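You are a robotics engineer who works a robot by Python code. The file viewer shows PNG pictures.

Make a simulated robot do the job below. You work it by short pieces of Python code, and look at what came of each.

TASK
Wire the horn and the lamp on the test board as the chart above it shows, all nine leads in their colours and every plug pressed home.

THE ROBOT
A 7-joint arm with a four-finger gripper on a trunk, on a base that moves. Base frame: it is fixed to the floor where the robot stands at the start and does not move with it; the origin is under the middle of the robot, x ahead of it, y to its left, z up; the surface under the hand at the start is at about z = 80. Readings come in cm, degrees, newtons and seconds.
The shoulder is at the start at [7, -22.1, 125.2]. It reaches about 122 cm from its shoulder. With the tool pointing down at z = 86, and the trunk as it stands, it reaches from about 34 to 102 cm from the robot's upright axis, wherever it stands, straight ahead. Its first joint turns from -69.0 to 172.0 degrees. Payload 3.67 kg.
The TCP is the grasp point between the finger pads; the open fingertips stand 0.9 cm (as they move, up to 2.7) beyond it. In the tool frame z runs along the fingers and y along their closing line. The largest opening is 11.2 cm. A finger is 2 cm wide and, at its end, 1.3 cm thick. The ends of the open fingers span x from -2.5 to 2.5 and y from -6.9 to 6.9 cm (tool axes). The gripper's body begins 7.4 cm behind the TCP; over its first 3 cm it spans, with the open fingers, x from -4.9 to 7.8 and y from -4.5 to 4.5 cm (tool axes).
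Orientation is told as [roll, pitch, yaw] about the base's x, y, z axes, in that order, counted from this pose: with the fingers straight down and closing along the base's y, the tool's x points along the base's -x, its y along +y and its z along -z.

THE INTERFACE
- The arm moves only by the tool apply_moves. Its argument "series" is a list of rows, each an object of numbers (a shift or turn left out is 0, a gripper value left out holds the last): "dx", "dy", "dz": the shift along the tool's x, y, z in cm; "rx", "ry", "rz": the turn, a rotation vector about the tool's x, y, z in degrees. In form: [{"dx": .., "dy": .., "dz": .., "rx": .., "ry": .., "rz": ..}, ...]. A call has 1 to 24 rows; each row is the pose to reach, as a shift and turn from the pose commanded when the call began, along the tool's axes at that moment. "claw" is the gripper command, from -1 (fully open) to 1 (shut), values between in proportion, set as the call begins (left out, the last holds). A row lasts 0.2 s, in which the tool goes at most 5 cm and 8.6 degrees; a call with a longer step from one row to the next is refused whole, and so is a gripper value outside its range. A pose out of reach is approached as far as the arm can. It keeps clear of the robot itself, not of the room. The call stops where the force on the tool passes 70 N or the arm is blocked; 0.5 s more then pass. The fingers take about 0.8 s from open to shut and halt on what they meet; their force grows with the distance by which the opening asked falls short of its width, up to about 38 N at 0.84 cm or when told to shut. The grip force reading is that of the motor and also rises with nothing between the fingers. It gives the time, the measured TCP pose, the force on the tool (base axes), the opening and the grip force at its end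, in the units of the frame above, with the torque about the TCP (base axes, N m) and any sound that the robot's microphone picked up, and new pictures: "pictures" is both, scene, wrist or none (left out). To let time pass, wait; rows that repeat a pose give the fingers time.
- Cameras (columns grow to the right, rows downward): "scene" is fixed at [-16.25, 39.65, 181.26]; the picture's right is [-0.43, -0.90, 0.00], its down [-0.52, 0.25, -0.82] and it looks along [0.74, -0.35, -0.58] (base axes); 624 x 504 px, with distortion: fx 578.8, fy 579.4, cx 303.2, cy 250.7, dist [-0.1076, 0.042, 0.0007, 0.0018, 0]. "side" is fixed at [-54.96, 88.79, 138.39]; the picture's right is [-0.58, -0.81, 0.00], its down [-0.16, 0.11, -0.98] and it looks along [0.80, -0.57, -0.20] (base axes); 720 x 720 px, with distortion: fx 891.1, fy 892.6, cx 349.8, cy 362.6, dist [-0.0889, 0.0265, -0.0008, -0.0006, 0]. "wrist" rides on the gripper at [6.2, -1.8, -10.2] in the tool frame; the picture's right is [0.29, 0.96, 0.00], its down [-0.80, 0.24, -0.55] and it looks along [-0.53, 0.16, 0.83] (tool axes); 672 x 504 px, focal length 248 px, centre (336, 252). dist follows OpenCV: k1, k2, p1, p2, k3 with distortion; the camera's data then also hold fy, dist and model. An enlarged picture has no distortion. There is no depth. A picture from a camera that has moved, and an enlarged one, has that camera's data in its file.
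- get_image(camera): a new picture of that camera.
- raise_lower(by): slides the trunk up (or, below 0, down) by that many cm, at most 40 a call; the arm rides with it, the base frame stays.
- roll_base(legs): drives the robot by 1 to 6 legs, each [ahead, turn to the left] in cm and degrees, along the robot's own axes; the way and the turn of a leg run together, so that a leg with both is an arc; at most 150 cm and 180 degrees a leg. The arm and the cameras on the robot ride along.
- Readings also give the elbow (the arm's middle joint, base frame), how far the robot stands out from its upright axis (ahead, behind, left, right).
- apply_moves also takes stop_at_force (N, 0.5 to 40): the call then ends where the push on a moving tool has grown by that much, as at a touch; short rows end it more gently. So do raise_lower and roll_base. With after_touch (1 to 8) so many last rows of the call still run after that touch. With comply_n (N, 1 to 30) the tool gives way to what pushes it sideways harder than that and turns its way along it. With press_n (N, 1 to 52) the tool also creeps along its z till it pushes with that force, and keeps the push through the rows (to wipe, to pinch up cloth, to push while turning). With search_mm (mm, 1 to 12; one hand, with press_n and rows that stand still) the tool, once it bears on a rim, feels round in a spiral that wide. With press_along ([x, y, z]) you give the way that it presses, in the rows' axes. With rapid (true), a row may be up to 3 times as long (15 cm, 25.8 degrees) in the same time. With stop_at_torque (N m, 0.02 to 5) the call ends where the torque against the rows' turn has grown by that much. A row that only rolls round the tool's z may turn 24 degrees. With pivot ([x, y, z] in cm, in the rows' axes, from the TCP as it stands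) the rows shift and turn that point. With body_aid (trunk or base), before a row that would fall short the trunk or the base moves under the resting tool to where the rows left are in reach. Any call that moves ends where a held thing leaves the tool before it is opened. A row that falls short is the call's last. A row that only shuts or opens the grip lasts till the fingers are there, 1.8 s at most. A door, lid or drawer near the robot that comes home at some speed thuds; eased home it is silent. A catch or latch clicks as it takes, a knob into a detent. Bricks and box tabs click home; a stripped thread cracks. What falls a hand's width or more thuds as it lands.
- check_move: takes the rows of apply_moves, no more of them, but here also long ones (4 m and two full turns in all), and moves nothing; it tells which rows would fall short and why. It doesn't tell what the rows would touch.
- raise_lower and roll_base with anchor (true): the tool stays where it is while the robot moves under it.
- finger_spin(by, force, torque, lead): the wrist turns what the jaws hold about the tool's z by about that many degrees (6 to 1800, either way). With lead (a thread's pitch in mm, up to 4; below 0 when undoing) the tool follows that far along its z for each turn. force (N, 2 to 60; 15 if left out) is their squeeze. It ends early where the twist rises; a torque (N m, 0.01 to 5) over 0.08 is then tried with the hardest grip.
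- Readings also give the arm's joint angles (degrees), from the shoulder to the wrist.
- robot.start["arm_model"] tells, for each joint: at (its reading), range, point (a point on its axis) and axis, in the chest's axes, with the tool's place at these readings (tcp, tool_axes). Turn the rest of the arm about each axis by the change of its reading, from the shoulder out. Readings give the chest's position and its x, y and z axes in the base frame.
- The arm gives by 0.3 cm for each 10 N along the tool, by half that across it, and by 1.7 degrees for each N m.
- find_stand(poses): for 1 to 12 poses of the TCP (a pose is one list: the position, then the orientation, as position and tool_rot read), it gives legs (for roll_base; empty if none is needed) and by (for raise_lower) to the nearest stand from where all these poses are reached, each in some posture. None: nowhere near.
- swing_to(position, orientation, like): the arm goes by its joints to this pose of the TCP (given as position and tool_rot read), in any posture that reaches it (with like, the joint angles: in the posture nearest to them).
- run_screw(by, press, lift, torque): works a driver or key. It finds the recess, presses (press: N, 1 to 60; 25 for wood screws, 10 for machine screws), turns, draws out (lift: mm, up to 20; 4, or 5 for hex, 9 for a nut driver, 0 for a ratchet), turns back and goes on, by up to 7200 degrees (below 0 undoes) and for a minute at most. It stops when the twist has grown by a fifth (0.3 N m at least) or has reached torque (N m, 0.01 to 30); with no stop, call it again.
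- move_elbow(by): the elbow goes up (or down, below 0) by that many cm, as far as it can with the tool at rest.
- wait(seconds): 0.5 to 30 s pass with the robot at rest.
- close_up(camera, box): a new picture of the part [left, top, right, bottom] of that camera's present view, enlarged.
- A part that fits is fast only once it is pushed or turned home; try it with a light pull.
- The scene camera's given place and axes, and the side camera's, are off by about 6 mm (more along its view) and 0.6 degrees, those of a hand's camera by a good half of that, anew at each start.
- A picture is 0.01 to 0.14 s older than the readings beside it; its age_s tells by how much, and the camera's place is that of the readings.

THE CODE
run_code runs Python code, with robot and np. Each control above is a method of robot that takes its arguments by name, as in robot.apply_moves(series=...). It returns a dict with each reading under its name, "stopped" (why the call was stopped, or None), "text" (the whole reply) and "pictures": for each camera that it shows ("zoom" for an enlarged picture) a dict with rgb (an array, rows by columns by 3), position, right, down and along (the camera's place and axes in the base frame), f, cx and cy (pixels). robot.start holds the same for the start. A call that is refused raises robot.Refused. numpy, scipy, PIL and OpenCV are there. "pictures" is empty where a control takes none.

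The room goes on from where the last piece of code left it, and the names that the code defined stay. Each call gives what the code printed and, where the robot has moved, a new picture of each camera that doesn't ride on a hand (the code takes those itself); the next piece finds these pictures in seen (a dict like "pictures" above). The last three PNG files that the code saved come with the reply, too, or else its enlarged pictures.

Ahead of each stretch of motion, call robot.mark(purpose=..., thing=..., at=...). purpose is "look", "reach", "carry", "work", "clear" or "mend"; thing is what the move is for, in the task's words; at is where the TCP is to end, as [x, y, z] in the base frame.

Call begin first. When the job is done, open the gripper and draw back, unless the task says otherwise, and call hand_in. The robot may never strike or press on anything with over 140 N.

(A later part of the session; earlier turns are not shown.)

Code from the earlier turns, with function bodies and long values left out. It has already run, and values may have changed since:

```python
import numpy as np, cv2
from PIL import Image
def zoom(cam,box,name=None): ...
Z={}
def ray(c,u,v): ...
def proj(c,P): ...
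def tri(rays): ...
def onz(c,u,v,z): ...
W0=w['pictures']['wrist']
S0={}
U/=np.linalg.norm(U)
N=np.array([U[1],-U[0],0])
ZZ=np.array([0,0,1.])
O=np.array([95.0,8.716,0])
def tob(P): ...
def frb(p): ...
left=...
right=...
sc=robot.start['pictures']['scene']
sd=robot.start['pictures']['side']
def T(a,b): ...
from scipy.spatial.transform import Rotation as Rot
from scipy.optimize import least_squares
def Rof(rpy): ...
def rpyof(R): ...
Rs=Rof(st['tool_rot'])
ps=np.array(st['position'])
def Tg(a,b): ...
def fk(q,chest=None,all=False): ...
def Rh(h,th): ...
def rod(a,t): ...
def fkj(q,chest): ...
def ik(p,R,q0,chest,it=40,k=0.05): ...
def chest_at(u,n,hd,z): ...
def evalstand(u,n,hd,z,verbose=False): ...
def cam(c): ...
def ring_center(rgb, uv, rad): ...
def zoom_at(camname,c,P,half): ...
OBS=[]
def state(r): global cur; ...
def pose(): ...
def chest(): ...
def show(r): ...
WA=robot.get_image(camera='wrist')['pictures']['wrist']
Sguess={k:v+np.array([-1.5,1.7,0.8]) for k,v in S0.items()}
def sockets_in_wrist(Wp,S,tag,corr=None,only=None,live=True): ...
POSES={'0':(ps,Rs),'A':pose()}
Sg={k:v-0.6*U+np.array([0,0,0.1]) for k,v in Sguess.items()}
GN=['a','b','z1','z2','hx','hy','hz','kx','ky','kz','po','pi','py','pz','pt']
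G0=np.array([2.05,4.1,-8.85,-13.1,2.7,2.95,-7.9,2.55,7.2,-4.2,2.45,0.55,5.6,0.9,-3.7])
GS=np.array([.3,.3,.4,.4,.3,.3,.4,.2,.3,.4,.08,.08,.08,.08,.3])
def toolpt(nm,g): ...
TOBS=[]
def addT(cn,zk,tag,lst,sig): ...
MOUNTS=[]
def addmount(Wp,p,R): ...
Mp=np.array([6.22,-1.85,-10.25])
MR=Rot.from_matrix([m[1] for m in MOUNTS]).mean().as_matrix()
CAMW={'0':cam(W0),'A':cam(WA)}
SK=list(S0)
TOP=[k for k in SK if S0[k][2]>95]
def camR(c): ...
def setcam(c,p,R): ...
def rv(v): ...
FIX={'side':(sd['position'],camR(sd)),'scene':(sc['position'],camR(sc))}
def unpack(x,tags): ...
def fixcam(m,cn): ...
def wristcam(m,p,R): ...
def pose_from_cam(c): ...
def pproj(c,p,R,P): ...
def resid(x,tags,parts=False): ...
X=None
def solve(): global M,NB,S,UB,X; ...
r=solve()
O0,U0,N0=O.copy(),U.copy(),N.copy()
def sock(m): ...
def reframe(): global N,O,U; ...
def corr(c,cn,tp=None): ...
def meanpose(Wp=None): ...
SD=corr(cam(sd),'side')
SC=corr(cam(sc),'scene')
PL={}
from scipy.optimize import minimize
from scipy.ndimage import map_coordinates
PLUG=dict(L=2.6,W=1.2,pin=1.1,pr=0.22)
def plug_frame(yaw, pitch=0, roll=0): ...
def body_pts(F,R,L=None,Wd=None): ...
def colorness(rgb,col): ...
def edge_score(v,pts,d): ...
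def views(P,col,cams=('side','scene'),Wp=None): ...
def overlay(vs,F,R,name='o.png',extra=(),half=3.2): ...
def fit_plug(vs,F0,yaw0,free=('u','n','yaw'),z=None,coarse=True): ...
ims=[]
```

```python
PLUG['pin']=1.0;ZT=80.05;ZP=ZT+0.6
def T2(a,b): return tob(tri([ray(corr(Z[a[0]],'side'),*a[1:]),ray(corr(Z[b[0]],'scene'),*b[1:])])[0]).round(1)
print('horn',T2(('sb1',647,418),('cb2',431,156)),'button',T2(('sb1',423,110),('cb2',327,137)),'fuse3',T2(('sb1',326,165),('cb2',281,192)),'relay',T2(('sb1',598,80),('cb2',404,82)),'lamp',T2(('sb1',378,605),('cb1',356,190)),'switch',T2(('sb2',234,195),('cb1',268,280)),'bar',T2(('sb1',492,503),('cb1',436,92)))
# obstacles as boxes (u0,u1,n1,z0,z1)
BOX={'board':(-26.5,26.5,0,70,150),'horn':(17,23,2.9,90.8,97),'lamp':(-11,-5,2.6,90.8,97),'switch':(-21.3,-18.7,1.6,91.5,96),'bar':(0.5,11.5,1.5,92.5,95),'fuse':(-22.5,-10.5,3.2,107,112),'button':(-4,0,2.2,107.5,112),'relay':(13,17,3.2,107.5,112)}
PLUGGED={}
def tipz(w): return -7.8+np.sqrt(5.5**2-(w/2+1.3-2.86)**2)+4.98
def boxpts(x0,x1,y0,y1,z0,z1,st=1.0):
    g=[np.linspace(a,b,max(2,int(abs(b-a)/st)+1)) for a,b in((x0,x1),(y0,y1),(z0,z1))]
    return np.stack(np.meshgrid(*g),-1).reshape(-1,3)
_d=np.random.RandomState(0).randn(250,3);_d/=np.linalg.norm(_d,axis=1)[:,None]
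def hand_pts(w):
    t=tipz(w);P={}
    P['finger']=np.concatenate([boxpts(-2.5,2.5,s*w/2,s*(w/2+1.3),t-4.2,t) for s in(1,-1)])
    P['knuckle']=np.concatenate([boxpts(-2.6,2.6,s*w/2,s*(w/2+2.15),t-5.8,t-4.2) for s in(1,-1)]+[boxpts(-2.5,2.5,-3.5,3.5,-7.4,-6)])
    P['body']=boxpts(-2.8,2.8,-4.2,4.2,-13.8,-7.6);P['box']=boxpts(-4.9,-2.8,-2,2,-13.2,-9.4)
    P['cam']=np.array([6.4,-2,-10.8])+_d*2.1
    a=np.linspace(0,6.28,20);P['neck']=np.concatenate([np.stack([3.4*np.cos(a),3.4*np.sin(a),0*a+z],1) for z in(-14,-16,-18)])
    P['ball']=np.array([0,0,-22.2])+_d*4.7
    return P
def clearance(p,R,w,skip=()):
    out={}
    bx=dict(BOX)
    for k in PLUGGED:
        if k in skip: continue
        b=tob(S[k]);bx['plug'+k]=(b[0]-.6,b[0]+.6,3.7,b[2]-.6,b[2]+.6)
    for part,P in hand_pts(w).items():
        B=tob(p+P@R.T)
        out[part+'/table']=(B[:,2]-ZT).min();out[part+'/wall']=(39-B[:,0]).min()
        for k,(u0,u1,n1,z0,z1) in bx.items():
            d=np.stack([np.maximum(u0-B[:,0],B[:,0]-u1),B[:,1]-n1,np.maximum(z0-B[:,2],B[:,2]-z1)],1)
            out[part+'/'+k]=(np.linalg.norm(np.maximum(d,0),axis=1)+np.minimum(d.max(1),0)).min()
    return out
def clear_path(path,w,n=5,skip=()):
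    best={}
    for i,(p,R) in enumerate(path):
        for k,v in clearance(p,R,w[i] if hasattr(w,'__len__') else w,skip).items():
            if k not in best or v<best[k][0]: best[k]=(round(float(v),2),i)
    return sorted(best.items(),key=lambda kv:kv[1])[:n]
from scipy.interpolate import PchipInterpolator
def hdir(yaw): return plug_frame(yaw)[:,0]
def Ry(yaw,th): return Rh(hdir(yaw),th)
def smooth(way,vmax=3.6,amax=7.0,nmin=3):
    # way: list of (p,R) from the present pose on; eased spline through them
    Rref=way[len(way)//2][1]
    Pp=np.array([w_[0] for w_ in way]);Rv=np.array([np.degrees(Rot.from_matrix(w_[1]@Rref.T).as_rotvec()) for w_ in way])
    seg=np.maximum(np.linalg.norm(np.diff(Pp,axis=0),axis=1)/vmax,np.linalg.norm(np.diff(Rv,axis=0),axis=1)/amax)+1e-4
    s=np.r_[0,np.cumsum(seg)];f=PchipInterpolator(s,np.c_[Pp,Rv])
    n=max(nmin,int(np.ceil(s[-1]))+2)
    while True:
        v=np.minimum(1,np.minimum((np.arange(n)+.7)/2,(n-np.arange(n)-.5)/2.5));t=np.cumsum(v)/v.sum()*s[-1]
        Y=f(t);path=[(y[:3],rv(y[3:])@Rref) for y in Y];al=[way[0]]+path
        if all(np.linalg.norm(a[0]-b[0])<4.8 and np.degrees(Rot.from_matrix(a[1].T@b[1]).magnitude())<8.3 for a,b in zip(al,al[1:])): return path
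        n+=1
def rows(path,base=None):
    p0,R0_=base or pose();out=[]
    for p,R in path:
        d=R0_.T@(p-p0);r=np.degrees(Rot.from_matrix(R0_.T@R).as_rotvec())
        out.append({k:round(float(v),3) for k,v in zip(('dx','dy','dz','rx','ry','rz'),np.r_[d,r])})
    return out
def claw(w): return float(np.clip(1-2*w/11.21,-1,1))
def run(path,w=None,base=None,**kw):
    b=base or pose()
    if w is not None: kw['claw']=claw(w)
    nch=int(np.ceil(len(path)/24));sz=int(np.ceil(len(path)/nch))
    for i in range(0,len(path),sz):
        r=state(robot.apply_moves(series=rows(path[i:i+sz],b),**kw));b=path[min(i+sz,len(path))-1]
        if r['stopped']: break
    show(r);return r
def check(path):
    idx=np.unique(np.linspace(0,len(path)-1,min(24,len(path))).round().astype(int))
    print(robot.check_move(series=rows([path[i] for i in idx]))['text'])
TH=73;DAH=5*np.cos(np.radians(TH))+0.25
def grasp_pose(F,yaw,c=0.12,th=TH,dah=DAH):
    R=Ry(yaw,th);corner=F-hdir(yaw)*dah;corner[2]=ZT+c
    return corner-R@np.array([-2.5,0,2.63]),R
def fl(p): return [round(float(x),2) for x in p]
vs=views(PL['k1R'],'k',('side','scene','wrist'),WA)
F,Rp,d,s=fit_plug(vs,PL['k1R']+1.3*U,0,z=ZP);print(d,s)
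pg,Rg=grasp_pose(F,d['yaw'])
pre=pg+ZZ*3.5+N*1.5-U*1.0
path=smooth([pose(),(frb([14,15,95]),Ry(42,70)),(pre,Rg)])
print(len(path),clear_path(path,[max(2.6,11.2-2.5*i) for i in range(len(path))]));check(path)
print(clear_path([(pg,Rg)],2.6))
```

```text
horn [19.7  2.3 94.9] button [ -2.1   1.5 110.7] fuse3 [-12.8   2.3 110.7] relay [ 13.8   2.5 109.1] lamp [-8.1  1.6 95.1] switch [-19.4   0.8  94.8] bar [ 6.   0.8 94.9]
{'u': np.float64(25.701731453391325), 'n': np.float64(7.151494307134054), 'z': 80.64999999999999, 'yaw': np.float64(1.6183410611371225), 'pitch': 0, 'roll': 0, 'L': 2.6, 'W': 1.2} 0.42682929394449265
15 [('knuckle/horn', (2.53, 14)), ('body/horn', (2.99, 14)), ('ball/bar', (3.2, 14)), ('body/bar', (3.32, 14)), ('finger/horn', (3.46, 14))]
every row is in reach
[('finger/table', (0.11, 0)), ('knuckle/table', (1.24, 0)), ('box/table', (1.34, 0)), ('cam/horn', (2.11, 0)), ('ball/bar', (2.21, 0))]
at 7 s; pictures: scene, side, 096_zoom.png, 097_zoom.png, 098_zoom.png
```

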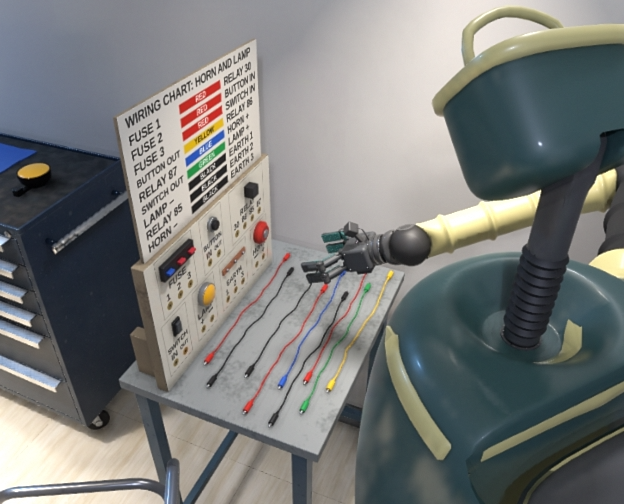

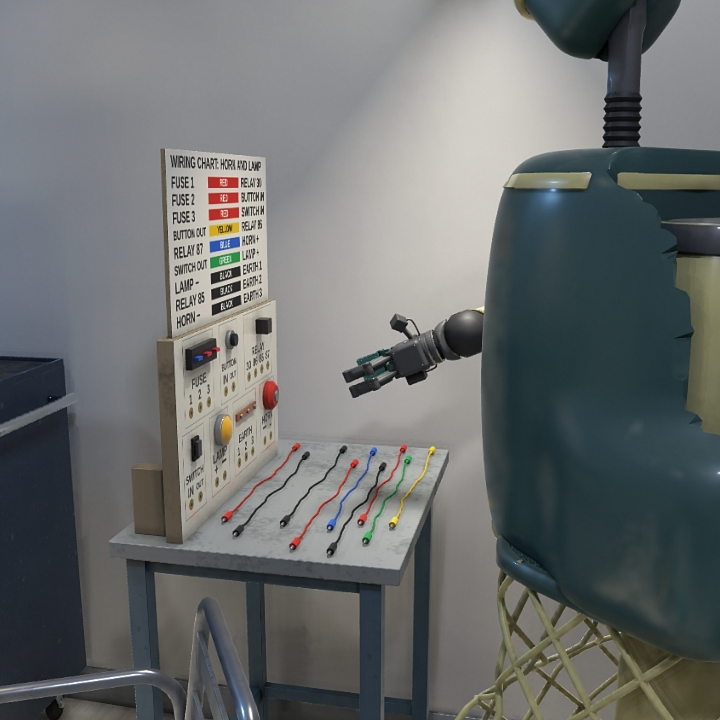

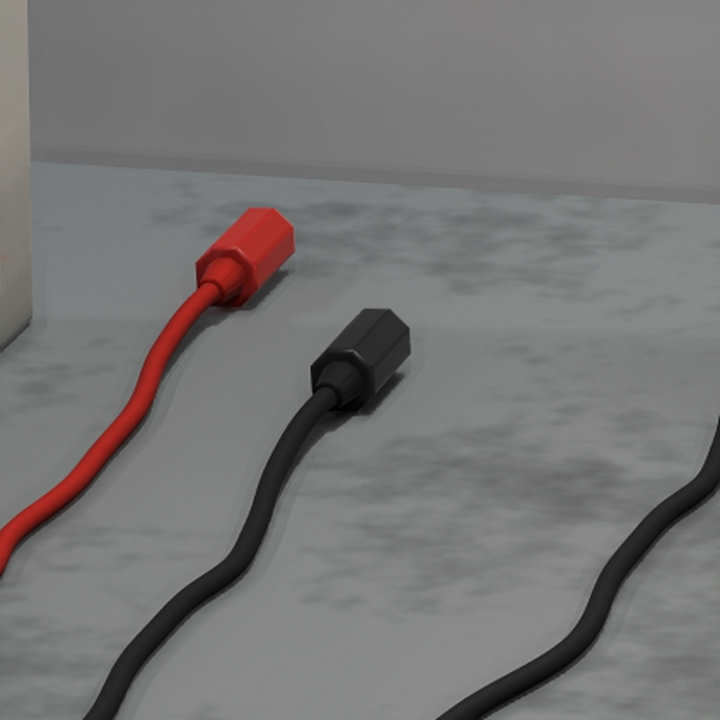

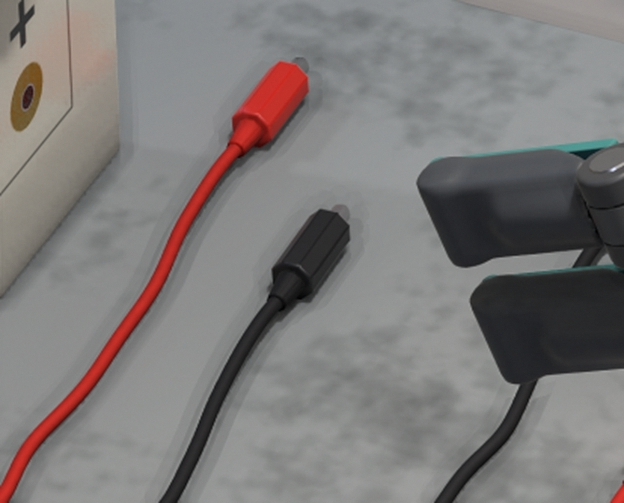

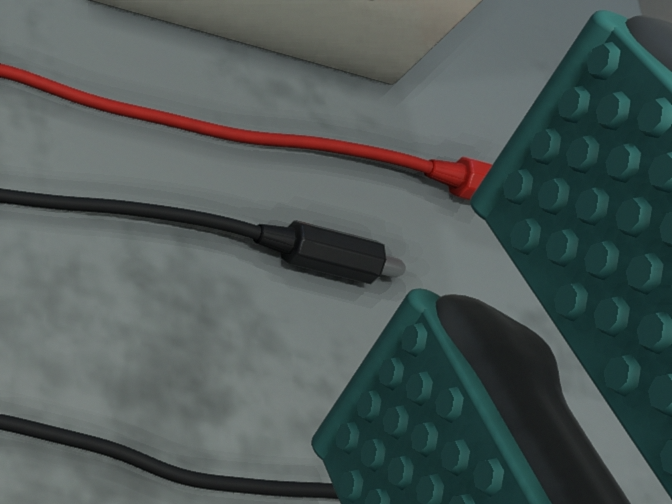

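```python
BOX={'board':(-26.5,26.5,0,70,150),'horn':(16.8,23.2,2.6,91.5,98.2),'lamp':(-11,-5,2.2,92,98),'switch':(-21.3,-18.7,1.2,92.5,97),'bar':(0.5,11.5,1.2,93.8,96),'fuse':(-22.5,-10.5,2.7,108.5,113),'button':(-4,0,1.8,108.5,113),'relay':(13,17,2.8,108.5,113)}
robot.mark(purpose='reach',thing='black lead',at=fl(pg))
r=run(path,w=2.6)
def wristpic(name='w.png'):
    Wp=robot.get_image(camera='wrist')['pictures']['wrist']
    if name: Image.fromarray(Wp['rgb']).save(name)
    return Wp
WB=wristpic()
p,R=pose();print('err',(R.T@(pre-p)).round(2),np.degrees(Rot.from_matrix(R.T@Rg).as_rotvec()).round(2))
Z['wb']=zoom('wrist',[220,150,440,315],'z1.png')
```

```text
t 10.9 stop None tcp_b [21.3   8.8  86.86] rot [0.3, 73.1, 132.9] F(u,n,z) [-0.4  0.2  0.3] w 2.56 gf 0.0 q [69.7, 19.1, 83.0, 80.9, 6.0, 106.2, 112.7] elbow [ 15.  52. 108.] {}
err [-0.06 -0.05 -0.08] [ 0.3 -0.1 -0. ]
at 11 s; pictures: scene, side, w.png, z1.png
```

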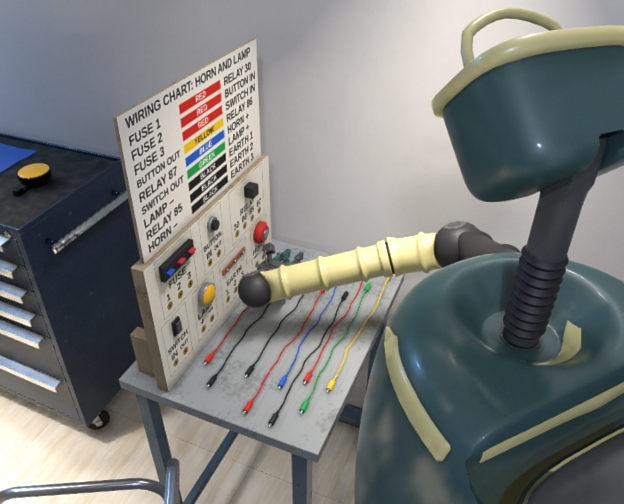

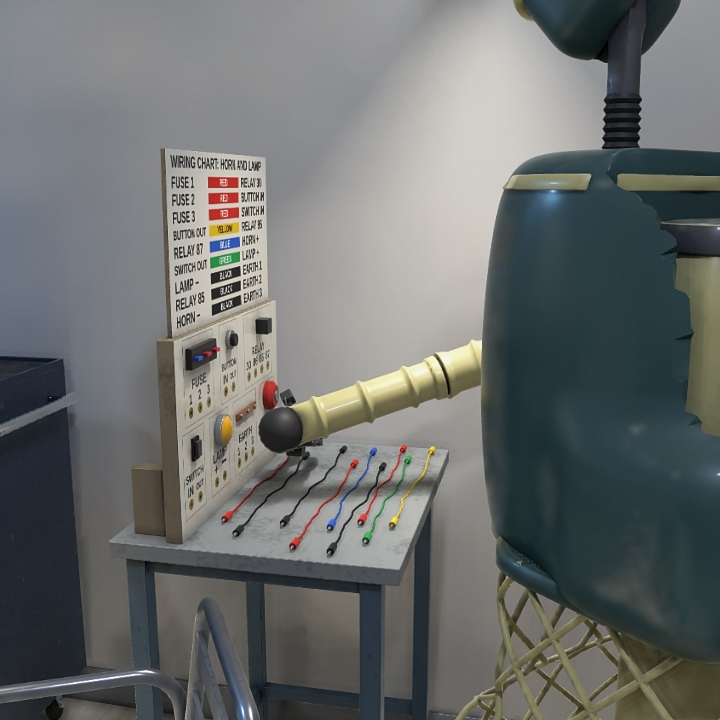

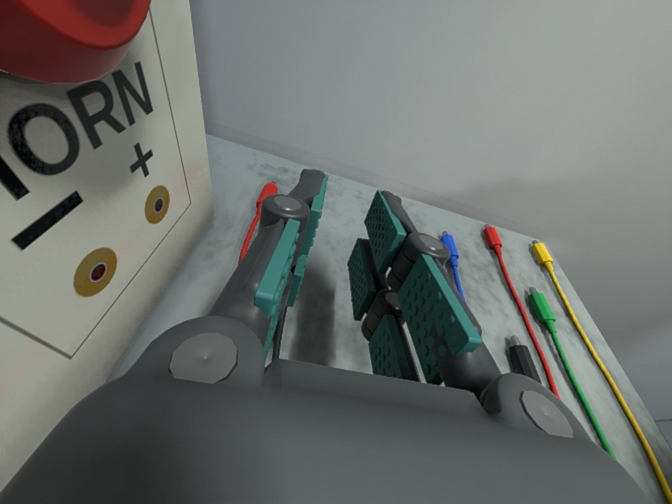

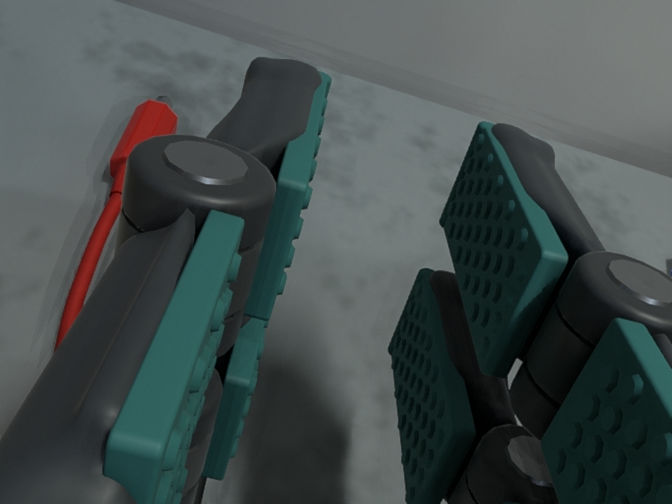

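```python
def addview(tag,Wp,only=None):
    POSES[tag]=pose();CAMW[tag]=cam(Wp);tp=meanpose(Wp)
    sockets_in_wrist(Wp,S,tag,corr=lambda c:corr(c,'wrist',tp),only=only)
addview('B',WB,only=['H-','H+'])
tp=meanpose(WB);zc=corr(Z['wb'],'wrist',tp);w_=cur['gripper_width']
for x in(2.5,0.53,-0.53,-2.5): print(x,[proj(zc,tp[0]+tp[1]@np.array([x,s*(w_/2+0.08),tipz(w_)]))[0].round(0) for s in(-1,1)])
r=solve();reframe();SD=corr(cam(sd),'side');SC=corr(cam(sc),'scene')
for o,e in zip(OBS,r):
    if o[2]=='B': print(o[3],e.round(1))
for v in vs:
    if v['name']!='wrist': v.update(corr(v,v['name']))
    else: v.update(corr(v,'wrist',(POSES['A'][0]+M['pose']['A'][:3],POSES['A'][1]@rv(M['pose']['A'][3:]))))
F,Rp,d,s=fit_plug(vs,F,0,z=ZP);print(d,s)
vy=views(PL['yR'],'y',('side','scene','wrist'),WB)
for sub in ([0,1],[2]):
    print(fit_plug([vy[i] for i in sub],PL['yR']+1.3*U,0,z=ZP)[2:])
Fy,Ry_,dy,s=fit_plug(vy,PL['yR']+1.3*U,0,free=('u','n','z','yaw'));print(dy);overlay(vy,Fy,Ry_);
```

```text
n 2
2.5 [array([329.,  73.]), array([483., 119.])]
0.53 [array([299., 180.]), array([443., 219.])]
-0.53 [array([285., 231.]), array([423., 267.])]
-2.5 [array([261., 315.]), array([391., 347.])]
rms 0.68 max 4.3
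side [ 0.35  0.48  0.2  -0.    0.14  0.19] +- [0.24 0.26 0.09 0.02 0.07 0.04]
scene [ 0.08  0.29 -0.2  -0.28 -0.28 -0.18] +- [0.17 0.15 0.15 0.03 0.06 0.06]
wrist [-0.17 -0.17  0.43  0.15  0.09 -0.01] +- [0.03 0.02 0.05 0.06 0.06 0.07]
b [  0.78  -0.19  85.53 101.21  -0.  ] +- [0.05 0.08 0.06 0.05 1.  ]
{'a': np.float64(1.9), 'b': np.float64(4.04), 'z1': np.float64(-8.74), 'z2': np.float64(-12.94), 'hx': np.float64(2.6), 'hy': np.float64(2.85), 'hz': np.float64(-7.79), 'kx': np.float64(2.62), 'ky': np.float64(6.91), 'kz': np.float64(-4.07), 'po': np.float64(2.5), 'pi': np.float64(0.52), 'py': np.float64(5.69), 'pz': np.float64(0.87), 'pt': np.float64(-3.69)}
{'F1': np.float64(-23.97), 'F2': np.float64(-19.97), 'F3': np.float64(-15.97), 'BI': np.float64(-7.49), 'BO': np.float64(-3.49), 'R30': np.float64(5.5), 'R86': np.float64(9.5), 'R85': np.float64(13.5), 'R87': np.float64(17.5), 'SI': np.float64(-25.48), 'SO': np.float64(-21.48), 'L+': np.float64(-13.48), 'L-': np.float64(-9.49), 'E1': np.float64(-1.49), 'E2': np.float64(2.51), 'E3': np.float64(6.5), 'H-': np.float64(14.5), 'H+': np.float64(18.5)} 0.05
{'0': array([ 0.02, -0.01,  0.04, -0.04, -0.1 ,  0.02]), 'A': array([-0.04,  0.04,  0.03,  0.01,  0.05,  0.04]), 'B': array([-0.07,  0.05, -0.12,  0.09,  0.08, -0.08])}
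H- [0.6 0.7]
H+ [-0.7 -0.8]
{'u': np.float64(25.69580264700582), 'n': np.float64(7.145440154256693), 'z': 80.64999999999999, 'yaw': np.float64(1.787229769272154), 'pitch': 0, 'roll': 0, 'L': 2.6, 'W': 1.2} 0.45660151165346335
({'u': np.float64(35.36531884686729), 'n': np.float64(33.609191159407715), 'z': 80.64999999999999, 'yaw': np.float64(-0.4214334739142356), 'pitch': 0, 'roll': 0, 'L': 2.6, 'W': 1.2}, np.float64(0.3362407484573013))
({'u': np.float64(35.31484329500791), 'n': np.float64(33.589329439438835), 'z': 80.64999999999999, 'yaw': np.float64(-2.4127717510716105), 'pitch': 0, 'roll': 0, 'L': 2.6, 'W': 1.2}, np.float64(0.5847854260396943))
{'u': np.float64(35.367873042590745), 'n': np.float64(33.61423959525683), 'z': np.float64(80.6271537058064), 'yaw': np.float64(-0.9624961419265818), 'pitch': 0, 'roll': 0, 'L': 2.6, 'W': 1.2}
at 11 s; pictures: o.png
```

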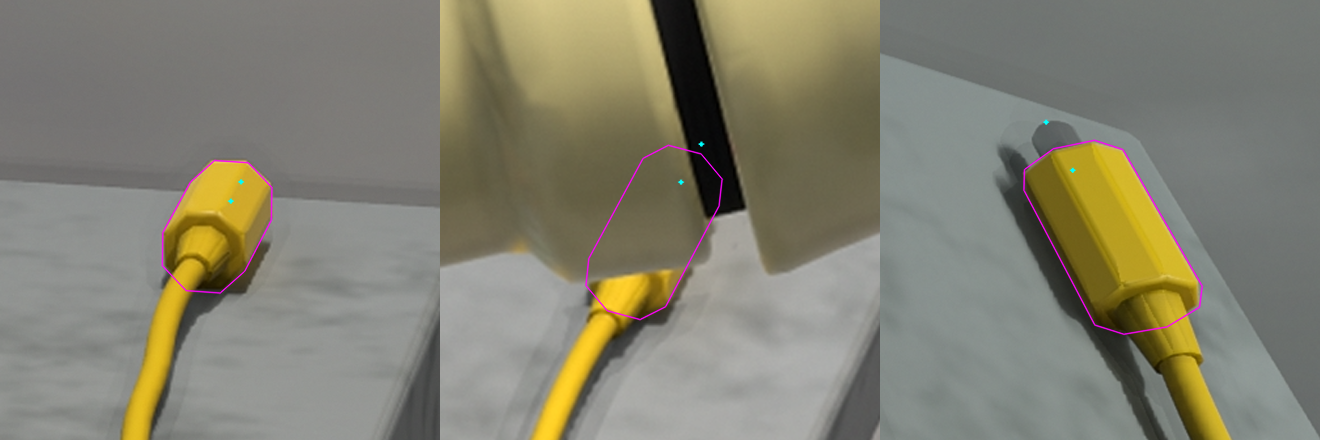

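```python
pg,Rg=grasp_pose(F,d['yaw'])
path=smooth([pose(),(pg+ZZ*1.6,Rg),(pg,Rg)],vmax=1.6)
r=run(path)
Wp=wristpic()
def perr(pt,Rt):
    p,R=meanpose(Wp);print('err(u,n,z)',np.round([(pt-p)@a for a in(U,N,ZZ)],2),'rot',np.degrees(Rot.from_matrix(R.T@Rt).as_rotvec()).round(2))
perr(pg,Rg)
vs2=views(F,'k',('wrist',),Wp)
F2,Rp2,d2,s=fit_plug(vs2,F,d['yaw'],z=ZP,coarse=False);print(d2,s)
p,R=meanpose(Wp);w_=cur['gripper_width']
overlay(vs2,F,Rp,extra=[p+R@np.array([x,s*(w_/2+0.08),tipz(w_)]) for x in(2.5,-2.5) for s in(1,-1)]);
z=zoom_at('side',SD,F,25);Image.fromarray(z['rgb']).save('z1.png')
```

```text
t 12.4 stop None tcp_b [22.28  7.2  83.35] rot [0.3, 73.2, 133.5] F(u,n,z) [0.7 0.2 0.7] w 2.56 gf 0.0 q [68.2, 16.8, 82.2, 74.9, 5.2, 102.1, 113.8] elbow [ 14.  51. 106.] {}
err(u,n,z) [-0.03  0.05 -0.05] rot [-0.07 -0.21  0.15]
{'u': np.float64(25.770710486188175), 'n': np.float64(7.05524969030896), 'z': 80.64999999999999, 'yaw': np.float64(6.942635241862924), 'pitch': 0, 'roll': 0, 'L': 2.6, 'W': 1.2} 0.24834835280711115
at 12 s; pictures: scene, side, w.png, o.png, z1.png
```

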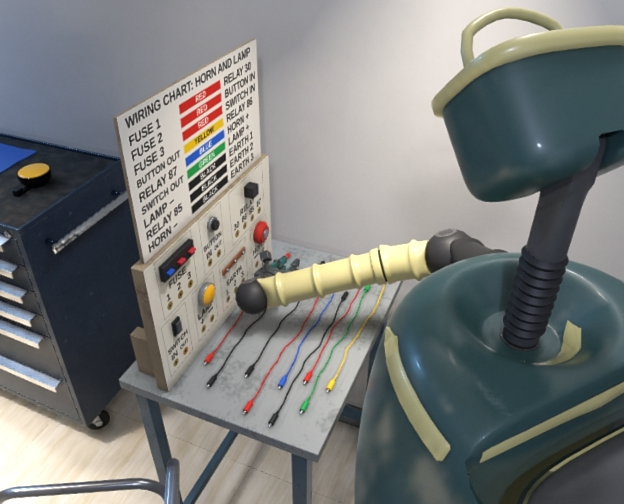

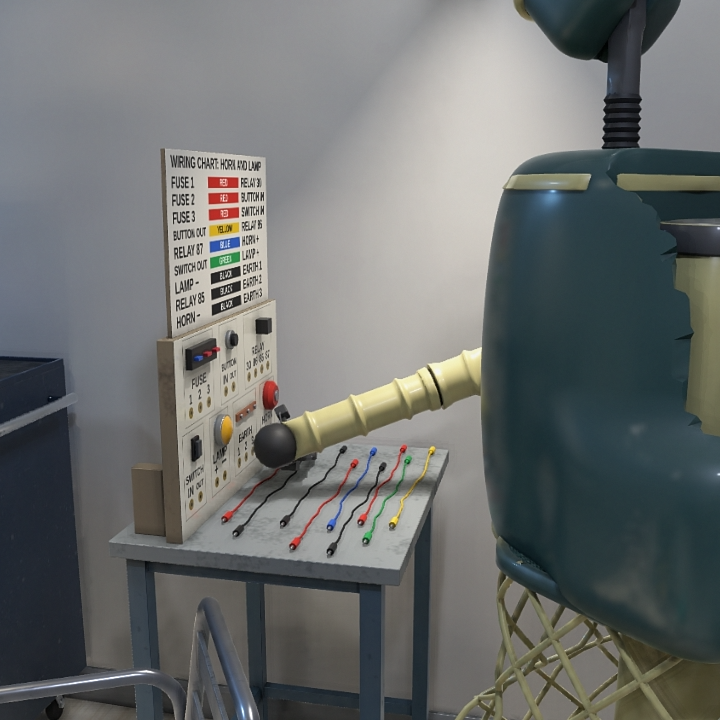

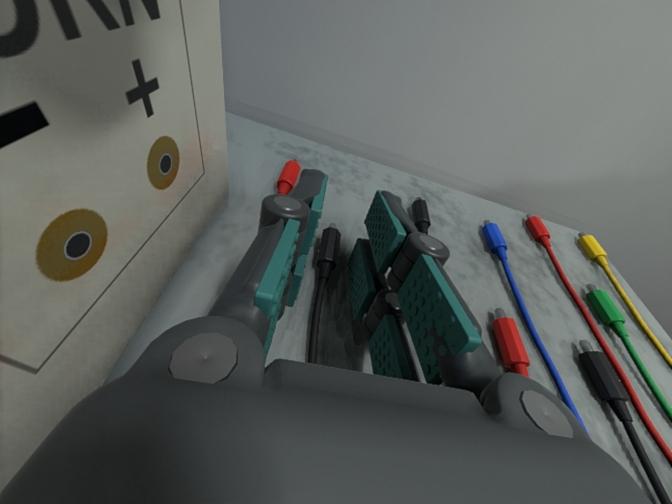

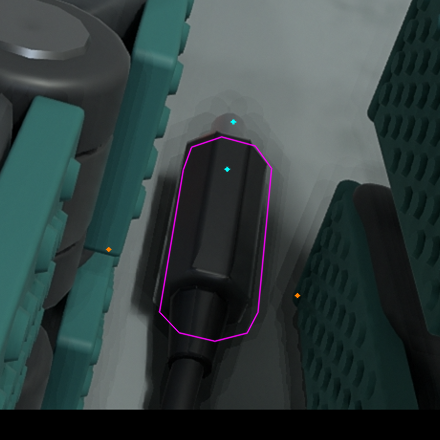

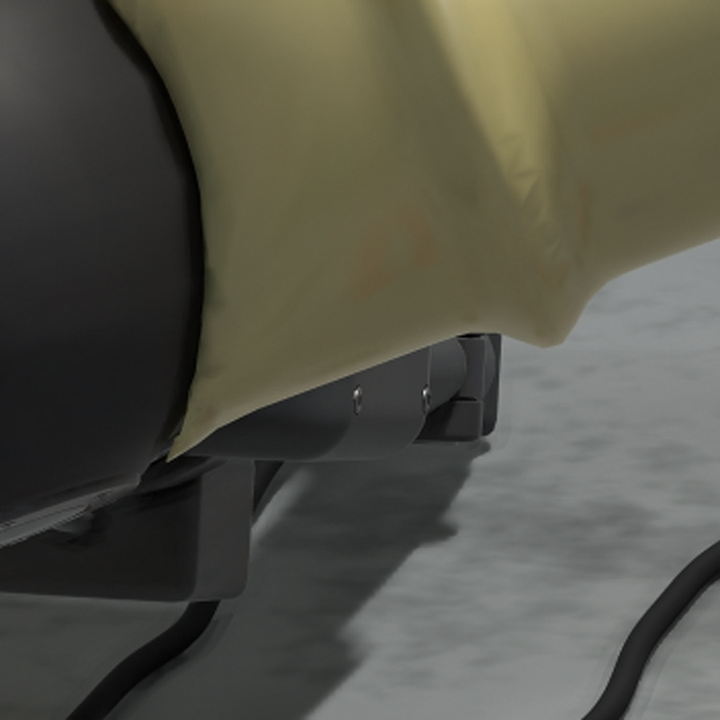

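```python
def shut():
    r=state(robot.apply_moves(series=[{}],claw=1));show(r);return r
AXT=np.array([np.cos(np.radians(TH)),0,np.sin(np.radians(TH))])
def nominal_inhand():
    p,R=grasp_pose(frb([0,20,ZP]),90);return R.T@(frb([0,20,ZP])-p)
FT0=nominal_inhand();print(FT0)
def hold(Fw,yaw,FT=None,th=TH):
    R=Ry(yaw,th);return Fw-R@(FT0 if FT is None else FT),R
r=shut()
Wp=wristpic(None);Image.fromarray(zoom('wrist',[280,190,400,280])['rgb']).save('z1.png')
```

```text
[-1.54047472  0.          4.12672003]
t 12.9 stop None tcp_b [22.2   7.15 83.39] rot [0.4, 73.1, 133.5] F(u,n,z) [ 0.6  0.8 -0.4] w 1.25 gf 37.7 q [68.2, 16.9, 82.2, 75.0, 5.3, 102.1, 113.7] elbow [ 14.  51. 106.] {}
at 13 s; pictures: scene, side, z1.png
```

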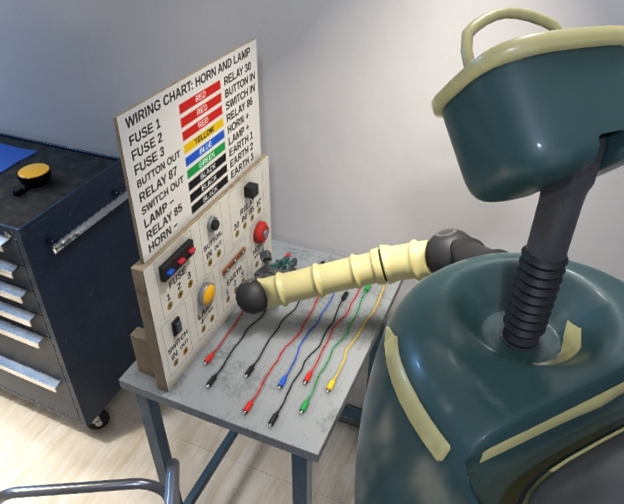

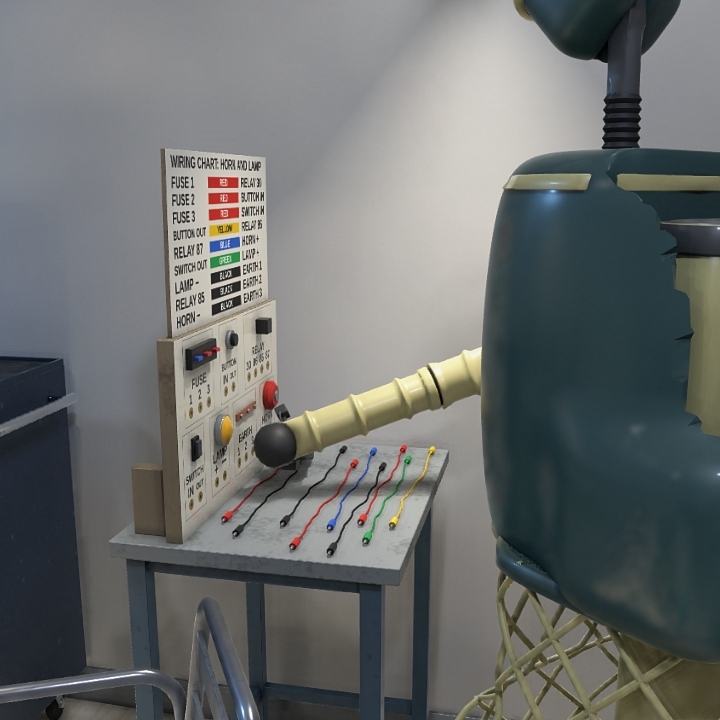

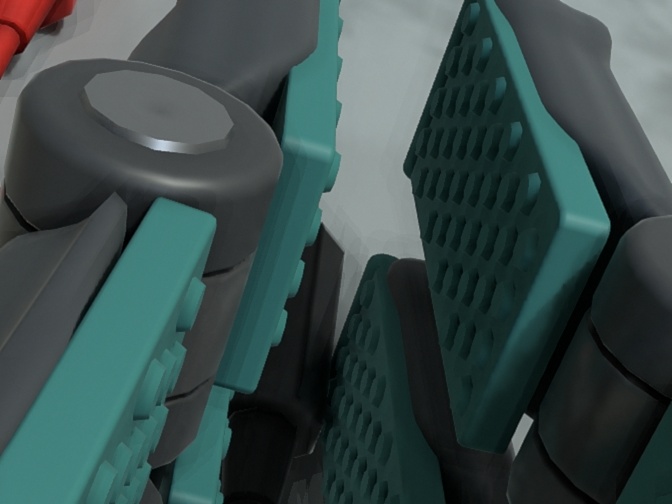

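```python
p,R=pose();Fnow=p+R@FT0
tgt=hold(S['H-']+N*2.0,90)
way=[(p,R),hold(Fnow+ZZ*3+N*0.5-U*0.8,8),hold(frb([20.5,7,86.3]),50),hold(S['H-']+N*4.0+U*0.2,86),tgt]
path=smooth(way,vmax=2.6);print(len(path),clear_path(path[2:],1.2));
robot.mark(purpose='carry',thing='black lead to HORN -',at=fl(hold(S['H-'],90)[0]))
r=run(path)
Wp=wristpic();perr(*tgt)
p,R=meanpose(Wp);Fh=p+R@FT0
vs=views(Fh,'k',('side','scene','wrist'),Wp)
overlay(vs,Fh,plug_frame(90),extra=[S['H-']]);
```

```text
16 [('finger/horn', (1.52, 13)), ('finger/board', (2.28, 13)), ('knuckle/horn', (3.68, 0)), ('finger/table', (3.86, 0)), ('body/horn', (4.43, 0))]
t 16.5 stop None tcp_b [17.99  5.64 88.08] rot [-0.2, 73.0, -138.9] F(u,n,z) [0.8 0.7 0.4] w 1.25 gf 37.9 q [74.1, 42.1, 77.9, 92.5, -32.7, 13.2, 113.4] elbow [ 24.  70. 113.] {}
err(u,n,z) [ 0.05 -0.17  0.19] rot [-0.05 -0.03 -0.05]
at 16 s; pictures: scene, side, w.png, o.png
```

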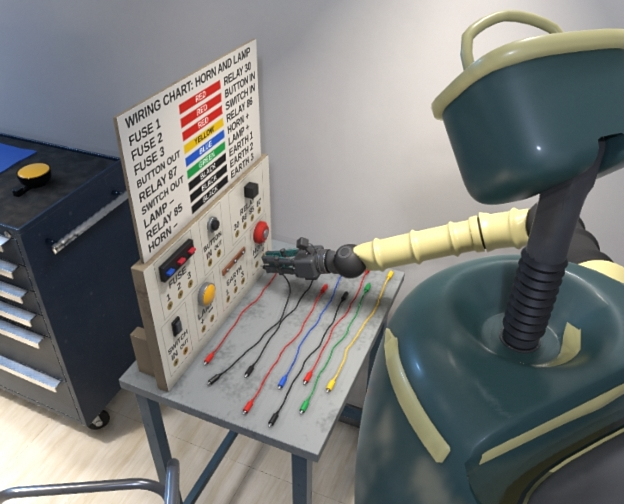

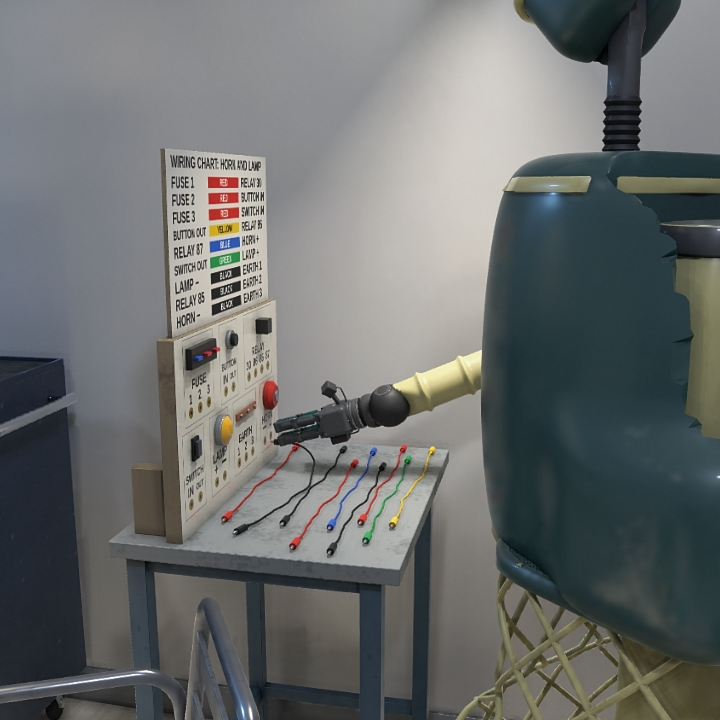

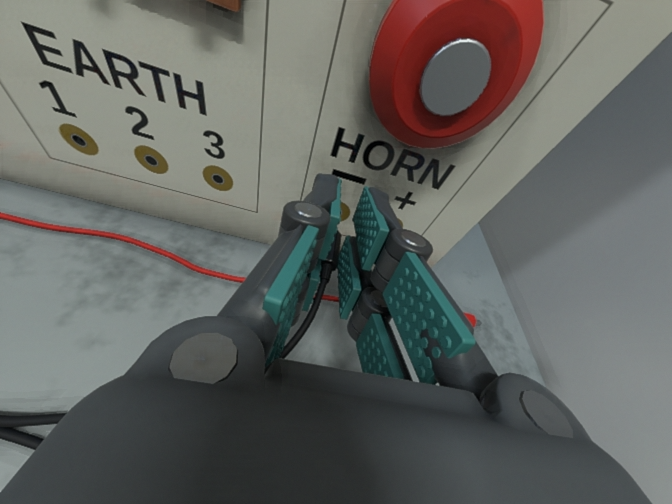

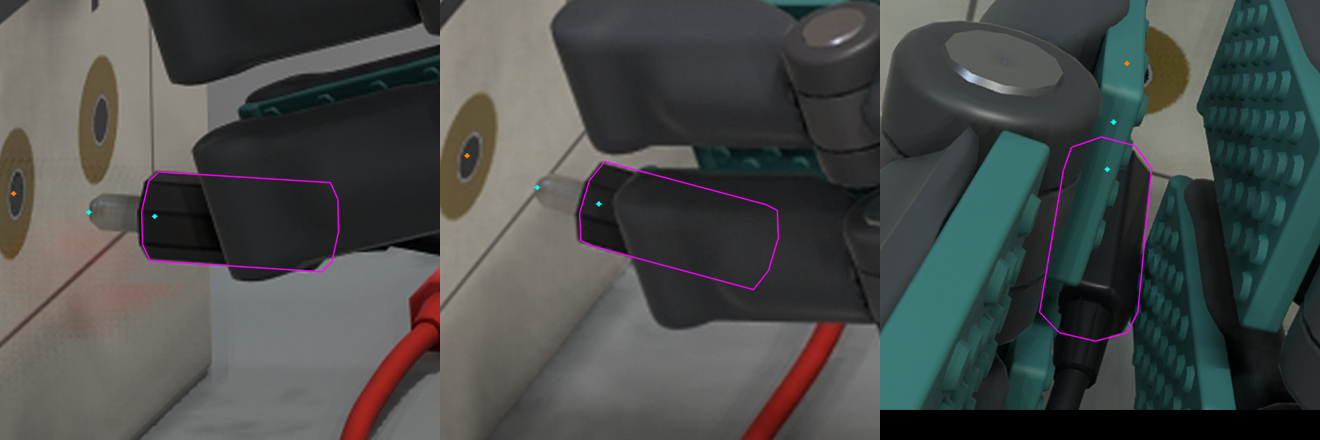

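```python
robot.mark(purpose='work',thing='black lead into HORN -',at=fl(hold(S['H-'],90)[0]))
base=meanpose(Wp)
path=[hold(S['H-']+N*n_,90) for n_ in (1.6,1.3,1.1,0.9,0.7,0.5,0.3,0.1,-0.1)]
r=run(path,base=base,stop_at_force=10);print(r['text'])
Wp=wristpic(None);p,R=meanpose(Wp);Fh=p+R@FT0;print(tob(Fh).round(2))
vs=views(Fh,'k',('side','scene','wrist'),Wp)
overlay(vs,Fh,plug_frame(90),extra=[S['H-']]);
```

```text
t 19.0 stop stopped in row 9: the force on the tool changed by as much as was asked; the commanded pose now lies on the row's line, as far along as the tool got tcp_b [18.06  3.87 88.19] rot [-0.3, 73.0, -139.0] F(u,n,z) [-1.   1.6  0.8] w 1.25 gf 38.1 q [74.3, 40.3, 78.2, 90.3, -32.0, 12.6, 113.3] elbow [ 24.  69. 113.] {}
time: 19.0
position: [101.12, -5.3, 88.19]
tool_rot: [-0.3, 73.0, -139.0]
contact_force: [-1.8, -0.3, 0.8]
wrist_torque: [-0.01, 0.0, 0.06]
gripper_width: 1.25
finger_force: 38.1
joint angles: [74.3, 40.3, 78.2, 90.3, -32.0, 12.6, 113.3]
elbow: [56.18, -53.04, 113.12]
joints allow a turn about the tool's z of: [190.0, -360.0]
trunk travel left (down, up): [-70.0, 14.0]
robot x, y, heading: [9.04, -0.26, 0.1]
stands out: [95.9, 28.0, 30.0, 62.1]
chest position: [8.81, 0.02, 125.21]
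chest axes: [[1.0, 0.0029, -0.0002], [-0.0029, 1.0, 0.0004], [0.0002, -0.0004, 1.0]]
stopped in row 9: the force on the tool changed by as much as was asked; the commanded pose now lies on the row's line, as far along as the tool got
[18.03  0.32 85.45]
at 19 s; pictures: scene, side, o.png
```

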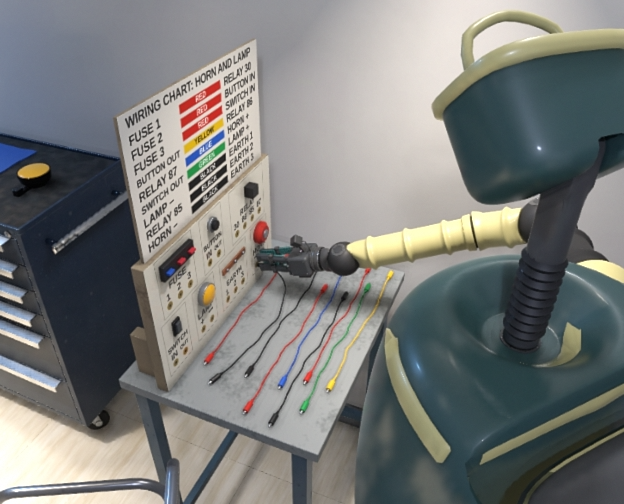

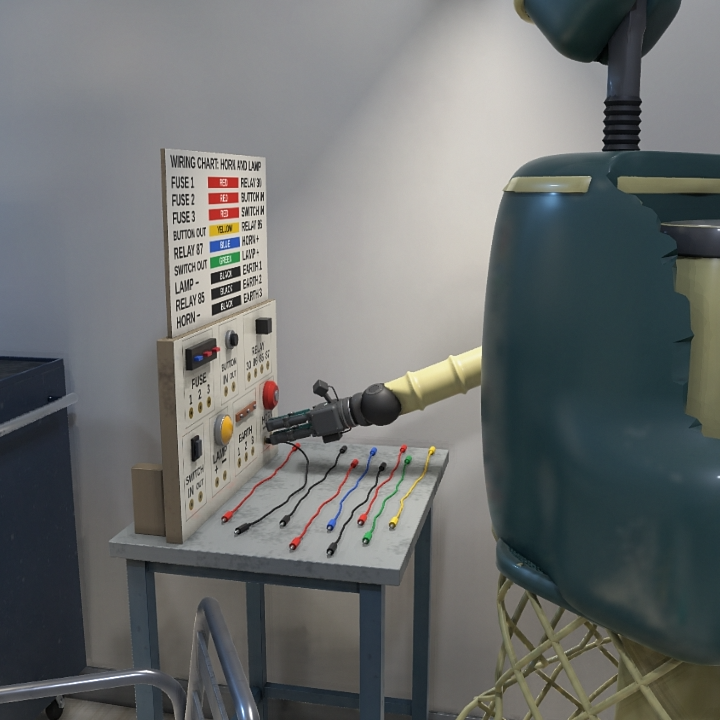

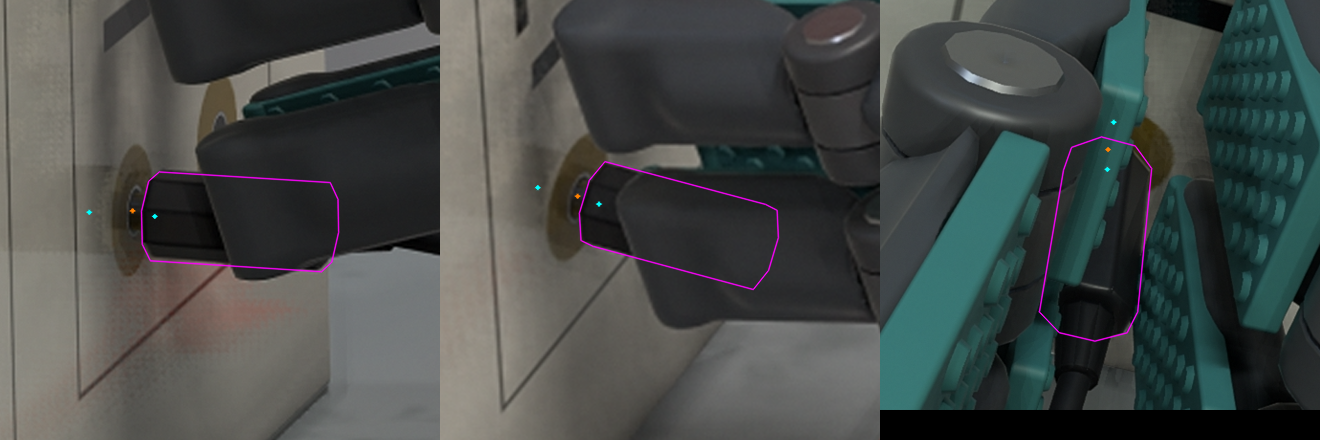

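```python
def press(fn=25,n=3,**kw):
    p,R=pose()
    r=state(robot.apply_moves(series=[{}]*n,press_n=fn,press_along=[float(x) for x in R.T@(-N)],**kw));show(r)
    print([l for l in r['text'].split('\n') if not any(l.startswith(k) for k in('time','position','tool_rot','contact_force','wrist_t','gripper_w','finger_f','joint','elbow','trunk','robot x','stands','chest'))]);return r
def look_plug(col,k,FT=None,name='o.png'):
    global Wp
    Wp=wristpic(None);p,R=meanpose(Wp);Fh=p+R@(FT0 if FT is None else FT);print('face',(tob(Fh)-tob(S[k])).round(2))
    vs=views(Fh,col,('side','scene','wrist'),Wp)
    overlay(vs,Fh,plug_frame(90),name,extra=[S[k]]);return vs
r=press(25)
look_plug('k','H-');
```

```text
t 19.9 stop None tcp_b [18.05  3.51 88.24] rot [-0.9, 72.4, -139.4] F(u,n,z) [-4.2 15.8  2.4] w 1.25 gf 37.6 q [75.2, 39.6, 77.1, 89.5, -30.8, 12.2, 113.2] elbow [ 24.  68. 114.] {}
['mean force: [-9.45, -4.38, 1.58]', 'heard: snap']
face [ 0.   -0.01 -0.1 ]
at 20 s; pictures: scene, side, o.png
```

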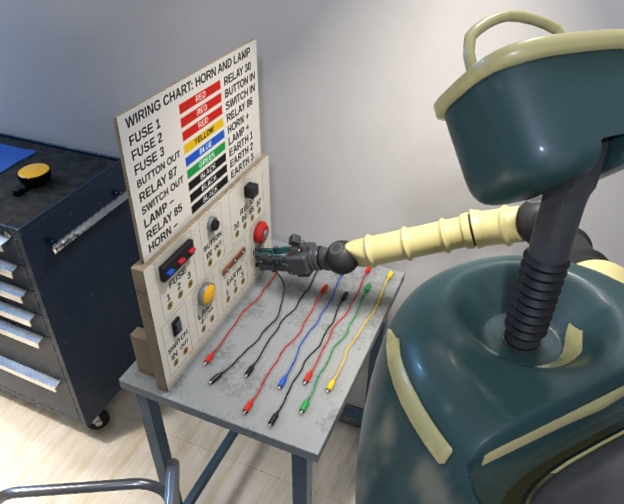

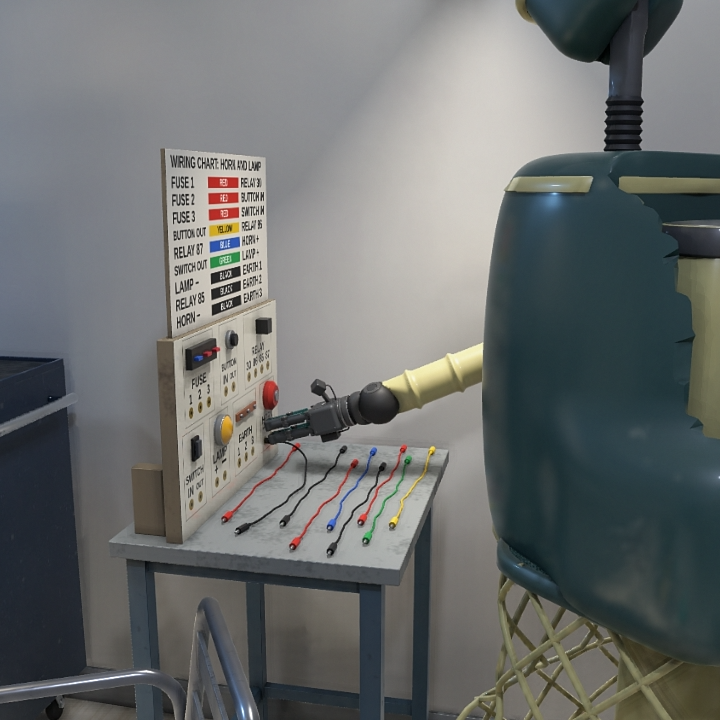

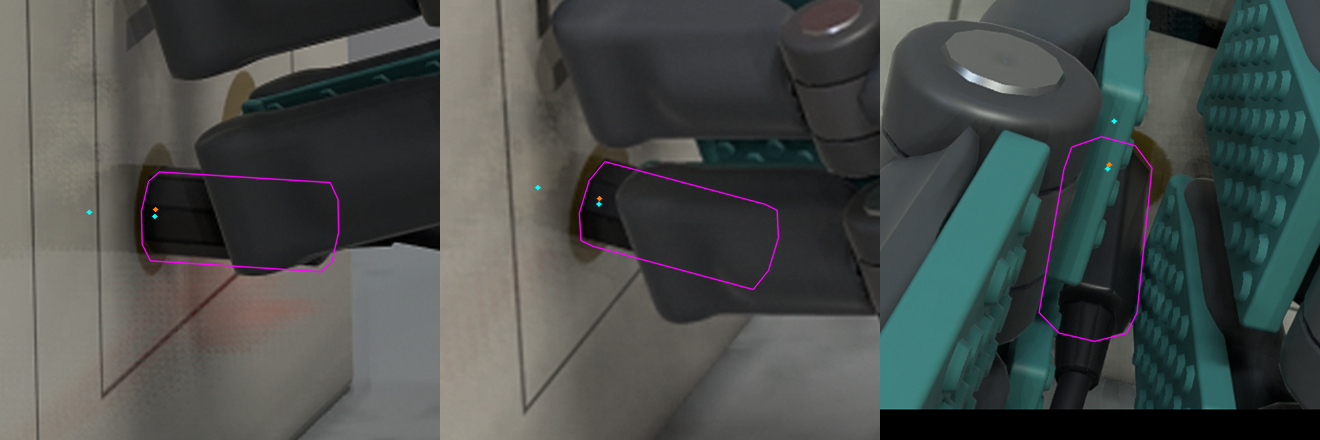

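```python
def shift(dv,n=2,**kw):
    p,R=pose();r=state(robot.apply_moves(series=rows([(p+dv*min(1,(i+1)/n),R) for i in range(n+kw.pop('hold',0))]),**kw));show(r)
    print({k:r[k] for k in('mean force','heard') if k in r});return r
r=shift(N*0.6,n=2,hold=2)
print(r.keys())
look_plug('k','H-');
vs=views(PL['k1L'],'k')
Fk,Rk,dk,s=fit_plug(vs,PL['k1L']-1.3*U+0.8*U+0.8*N,165,z=ZP);print(dk,s);overlay(vs,Fk,Rk,'o2.png');
Image.fromarray(zoom('scene',[190,240,410,440])['rgb']).save('z1.png')
```

```text
t 20.8 stop None tcp_b [18.03  3.52 88.22] rot [-0.4, 72.7, -139.0] F(u,n,z) [-0.7  2.9 -1.1] w 1.25 gf 37.7 q [74.8, 39.9, 77.7, 89.9, -31.2, 12.5, 113.1] elbow [ 24.  69. 113.] {}
{'mean force': [-2.53, -1.02, -0.64]}
dict_keys(['stopped', 'text', 'time', 'position', 'tool_rot', 'contact_force', 'mean force', 'wrist_torque', 'gripper_width', 'finger_force', 'joint angles', 'elbow', "joints allow a turn about the tool's z of", 'trunk travel left (down, up)', 'robot x, y, heading', 'stands out', 'chest position', 'chest axes', 'pictures'])
face [ 0.08  0.01 -0.05]
{'u': np.float64(-20.095684044610213), 'n': np.float64(7.584700068454359), 'z': 80.64999999999999, 'yaw': np.float64(163.7198181353313), 'pitch': 0, 'roll': 0, 'L': 2.6, 'W': 1.2} 0.3150776385665009
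at 21 s; pictures: scene, side, o.png, o2.png, z1.png
```

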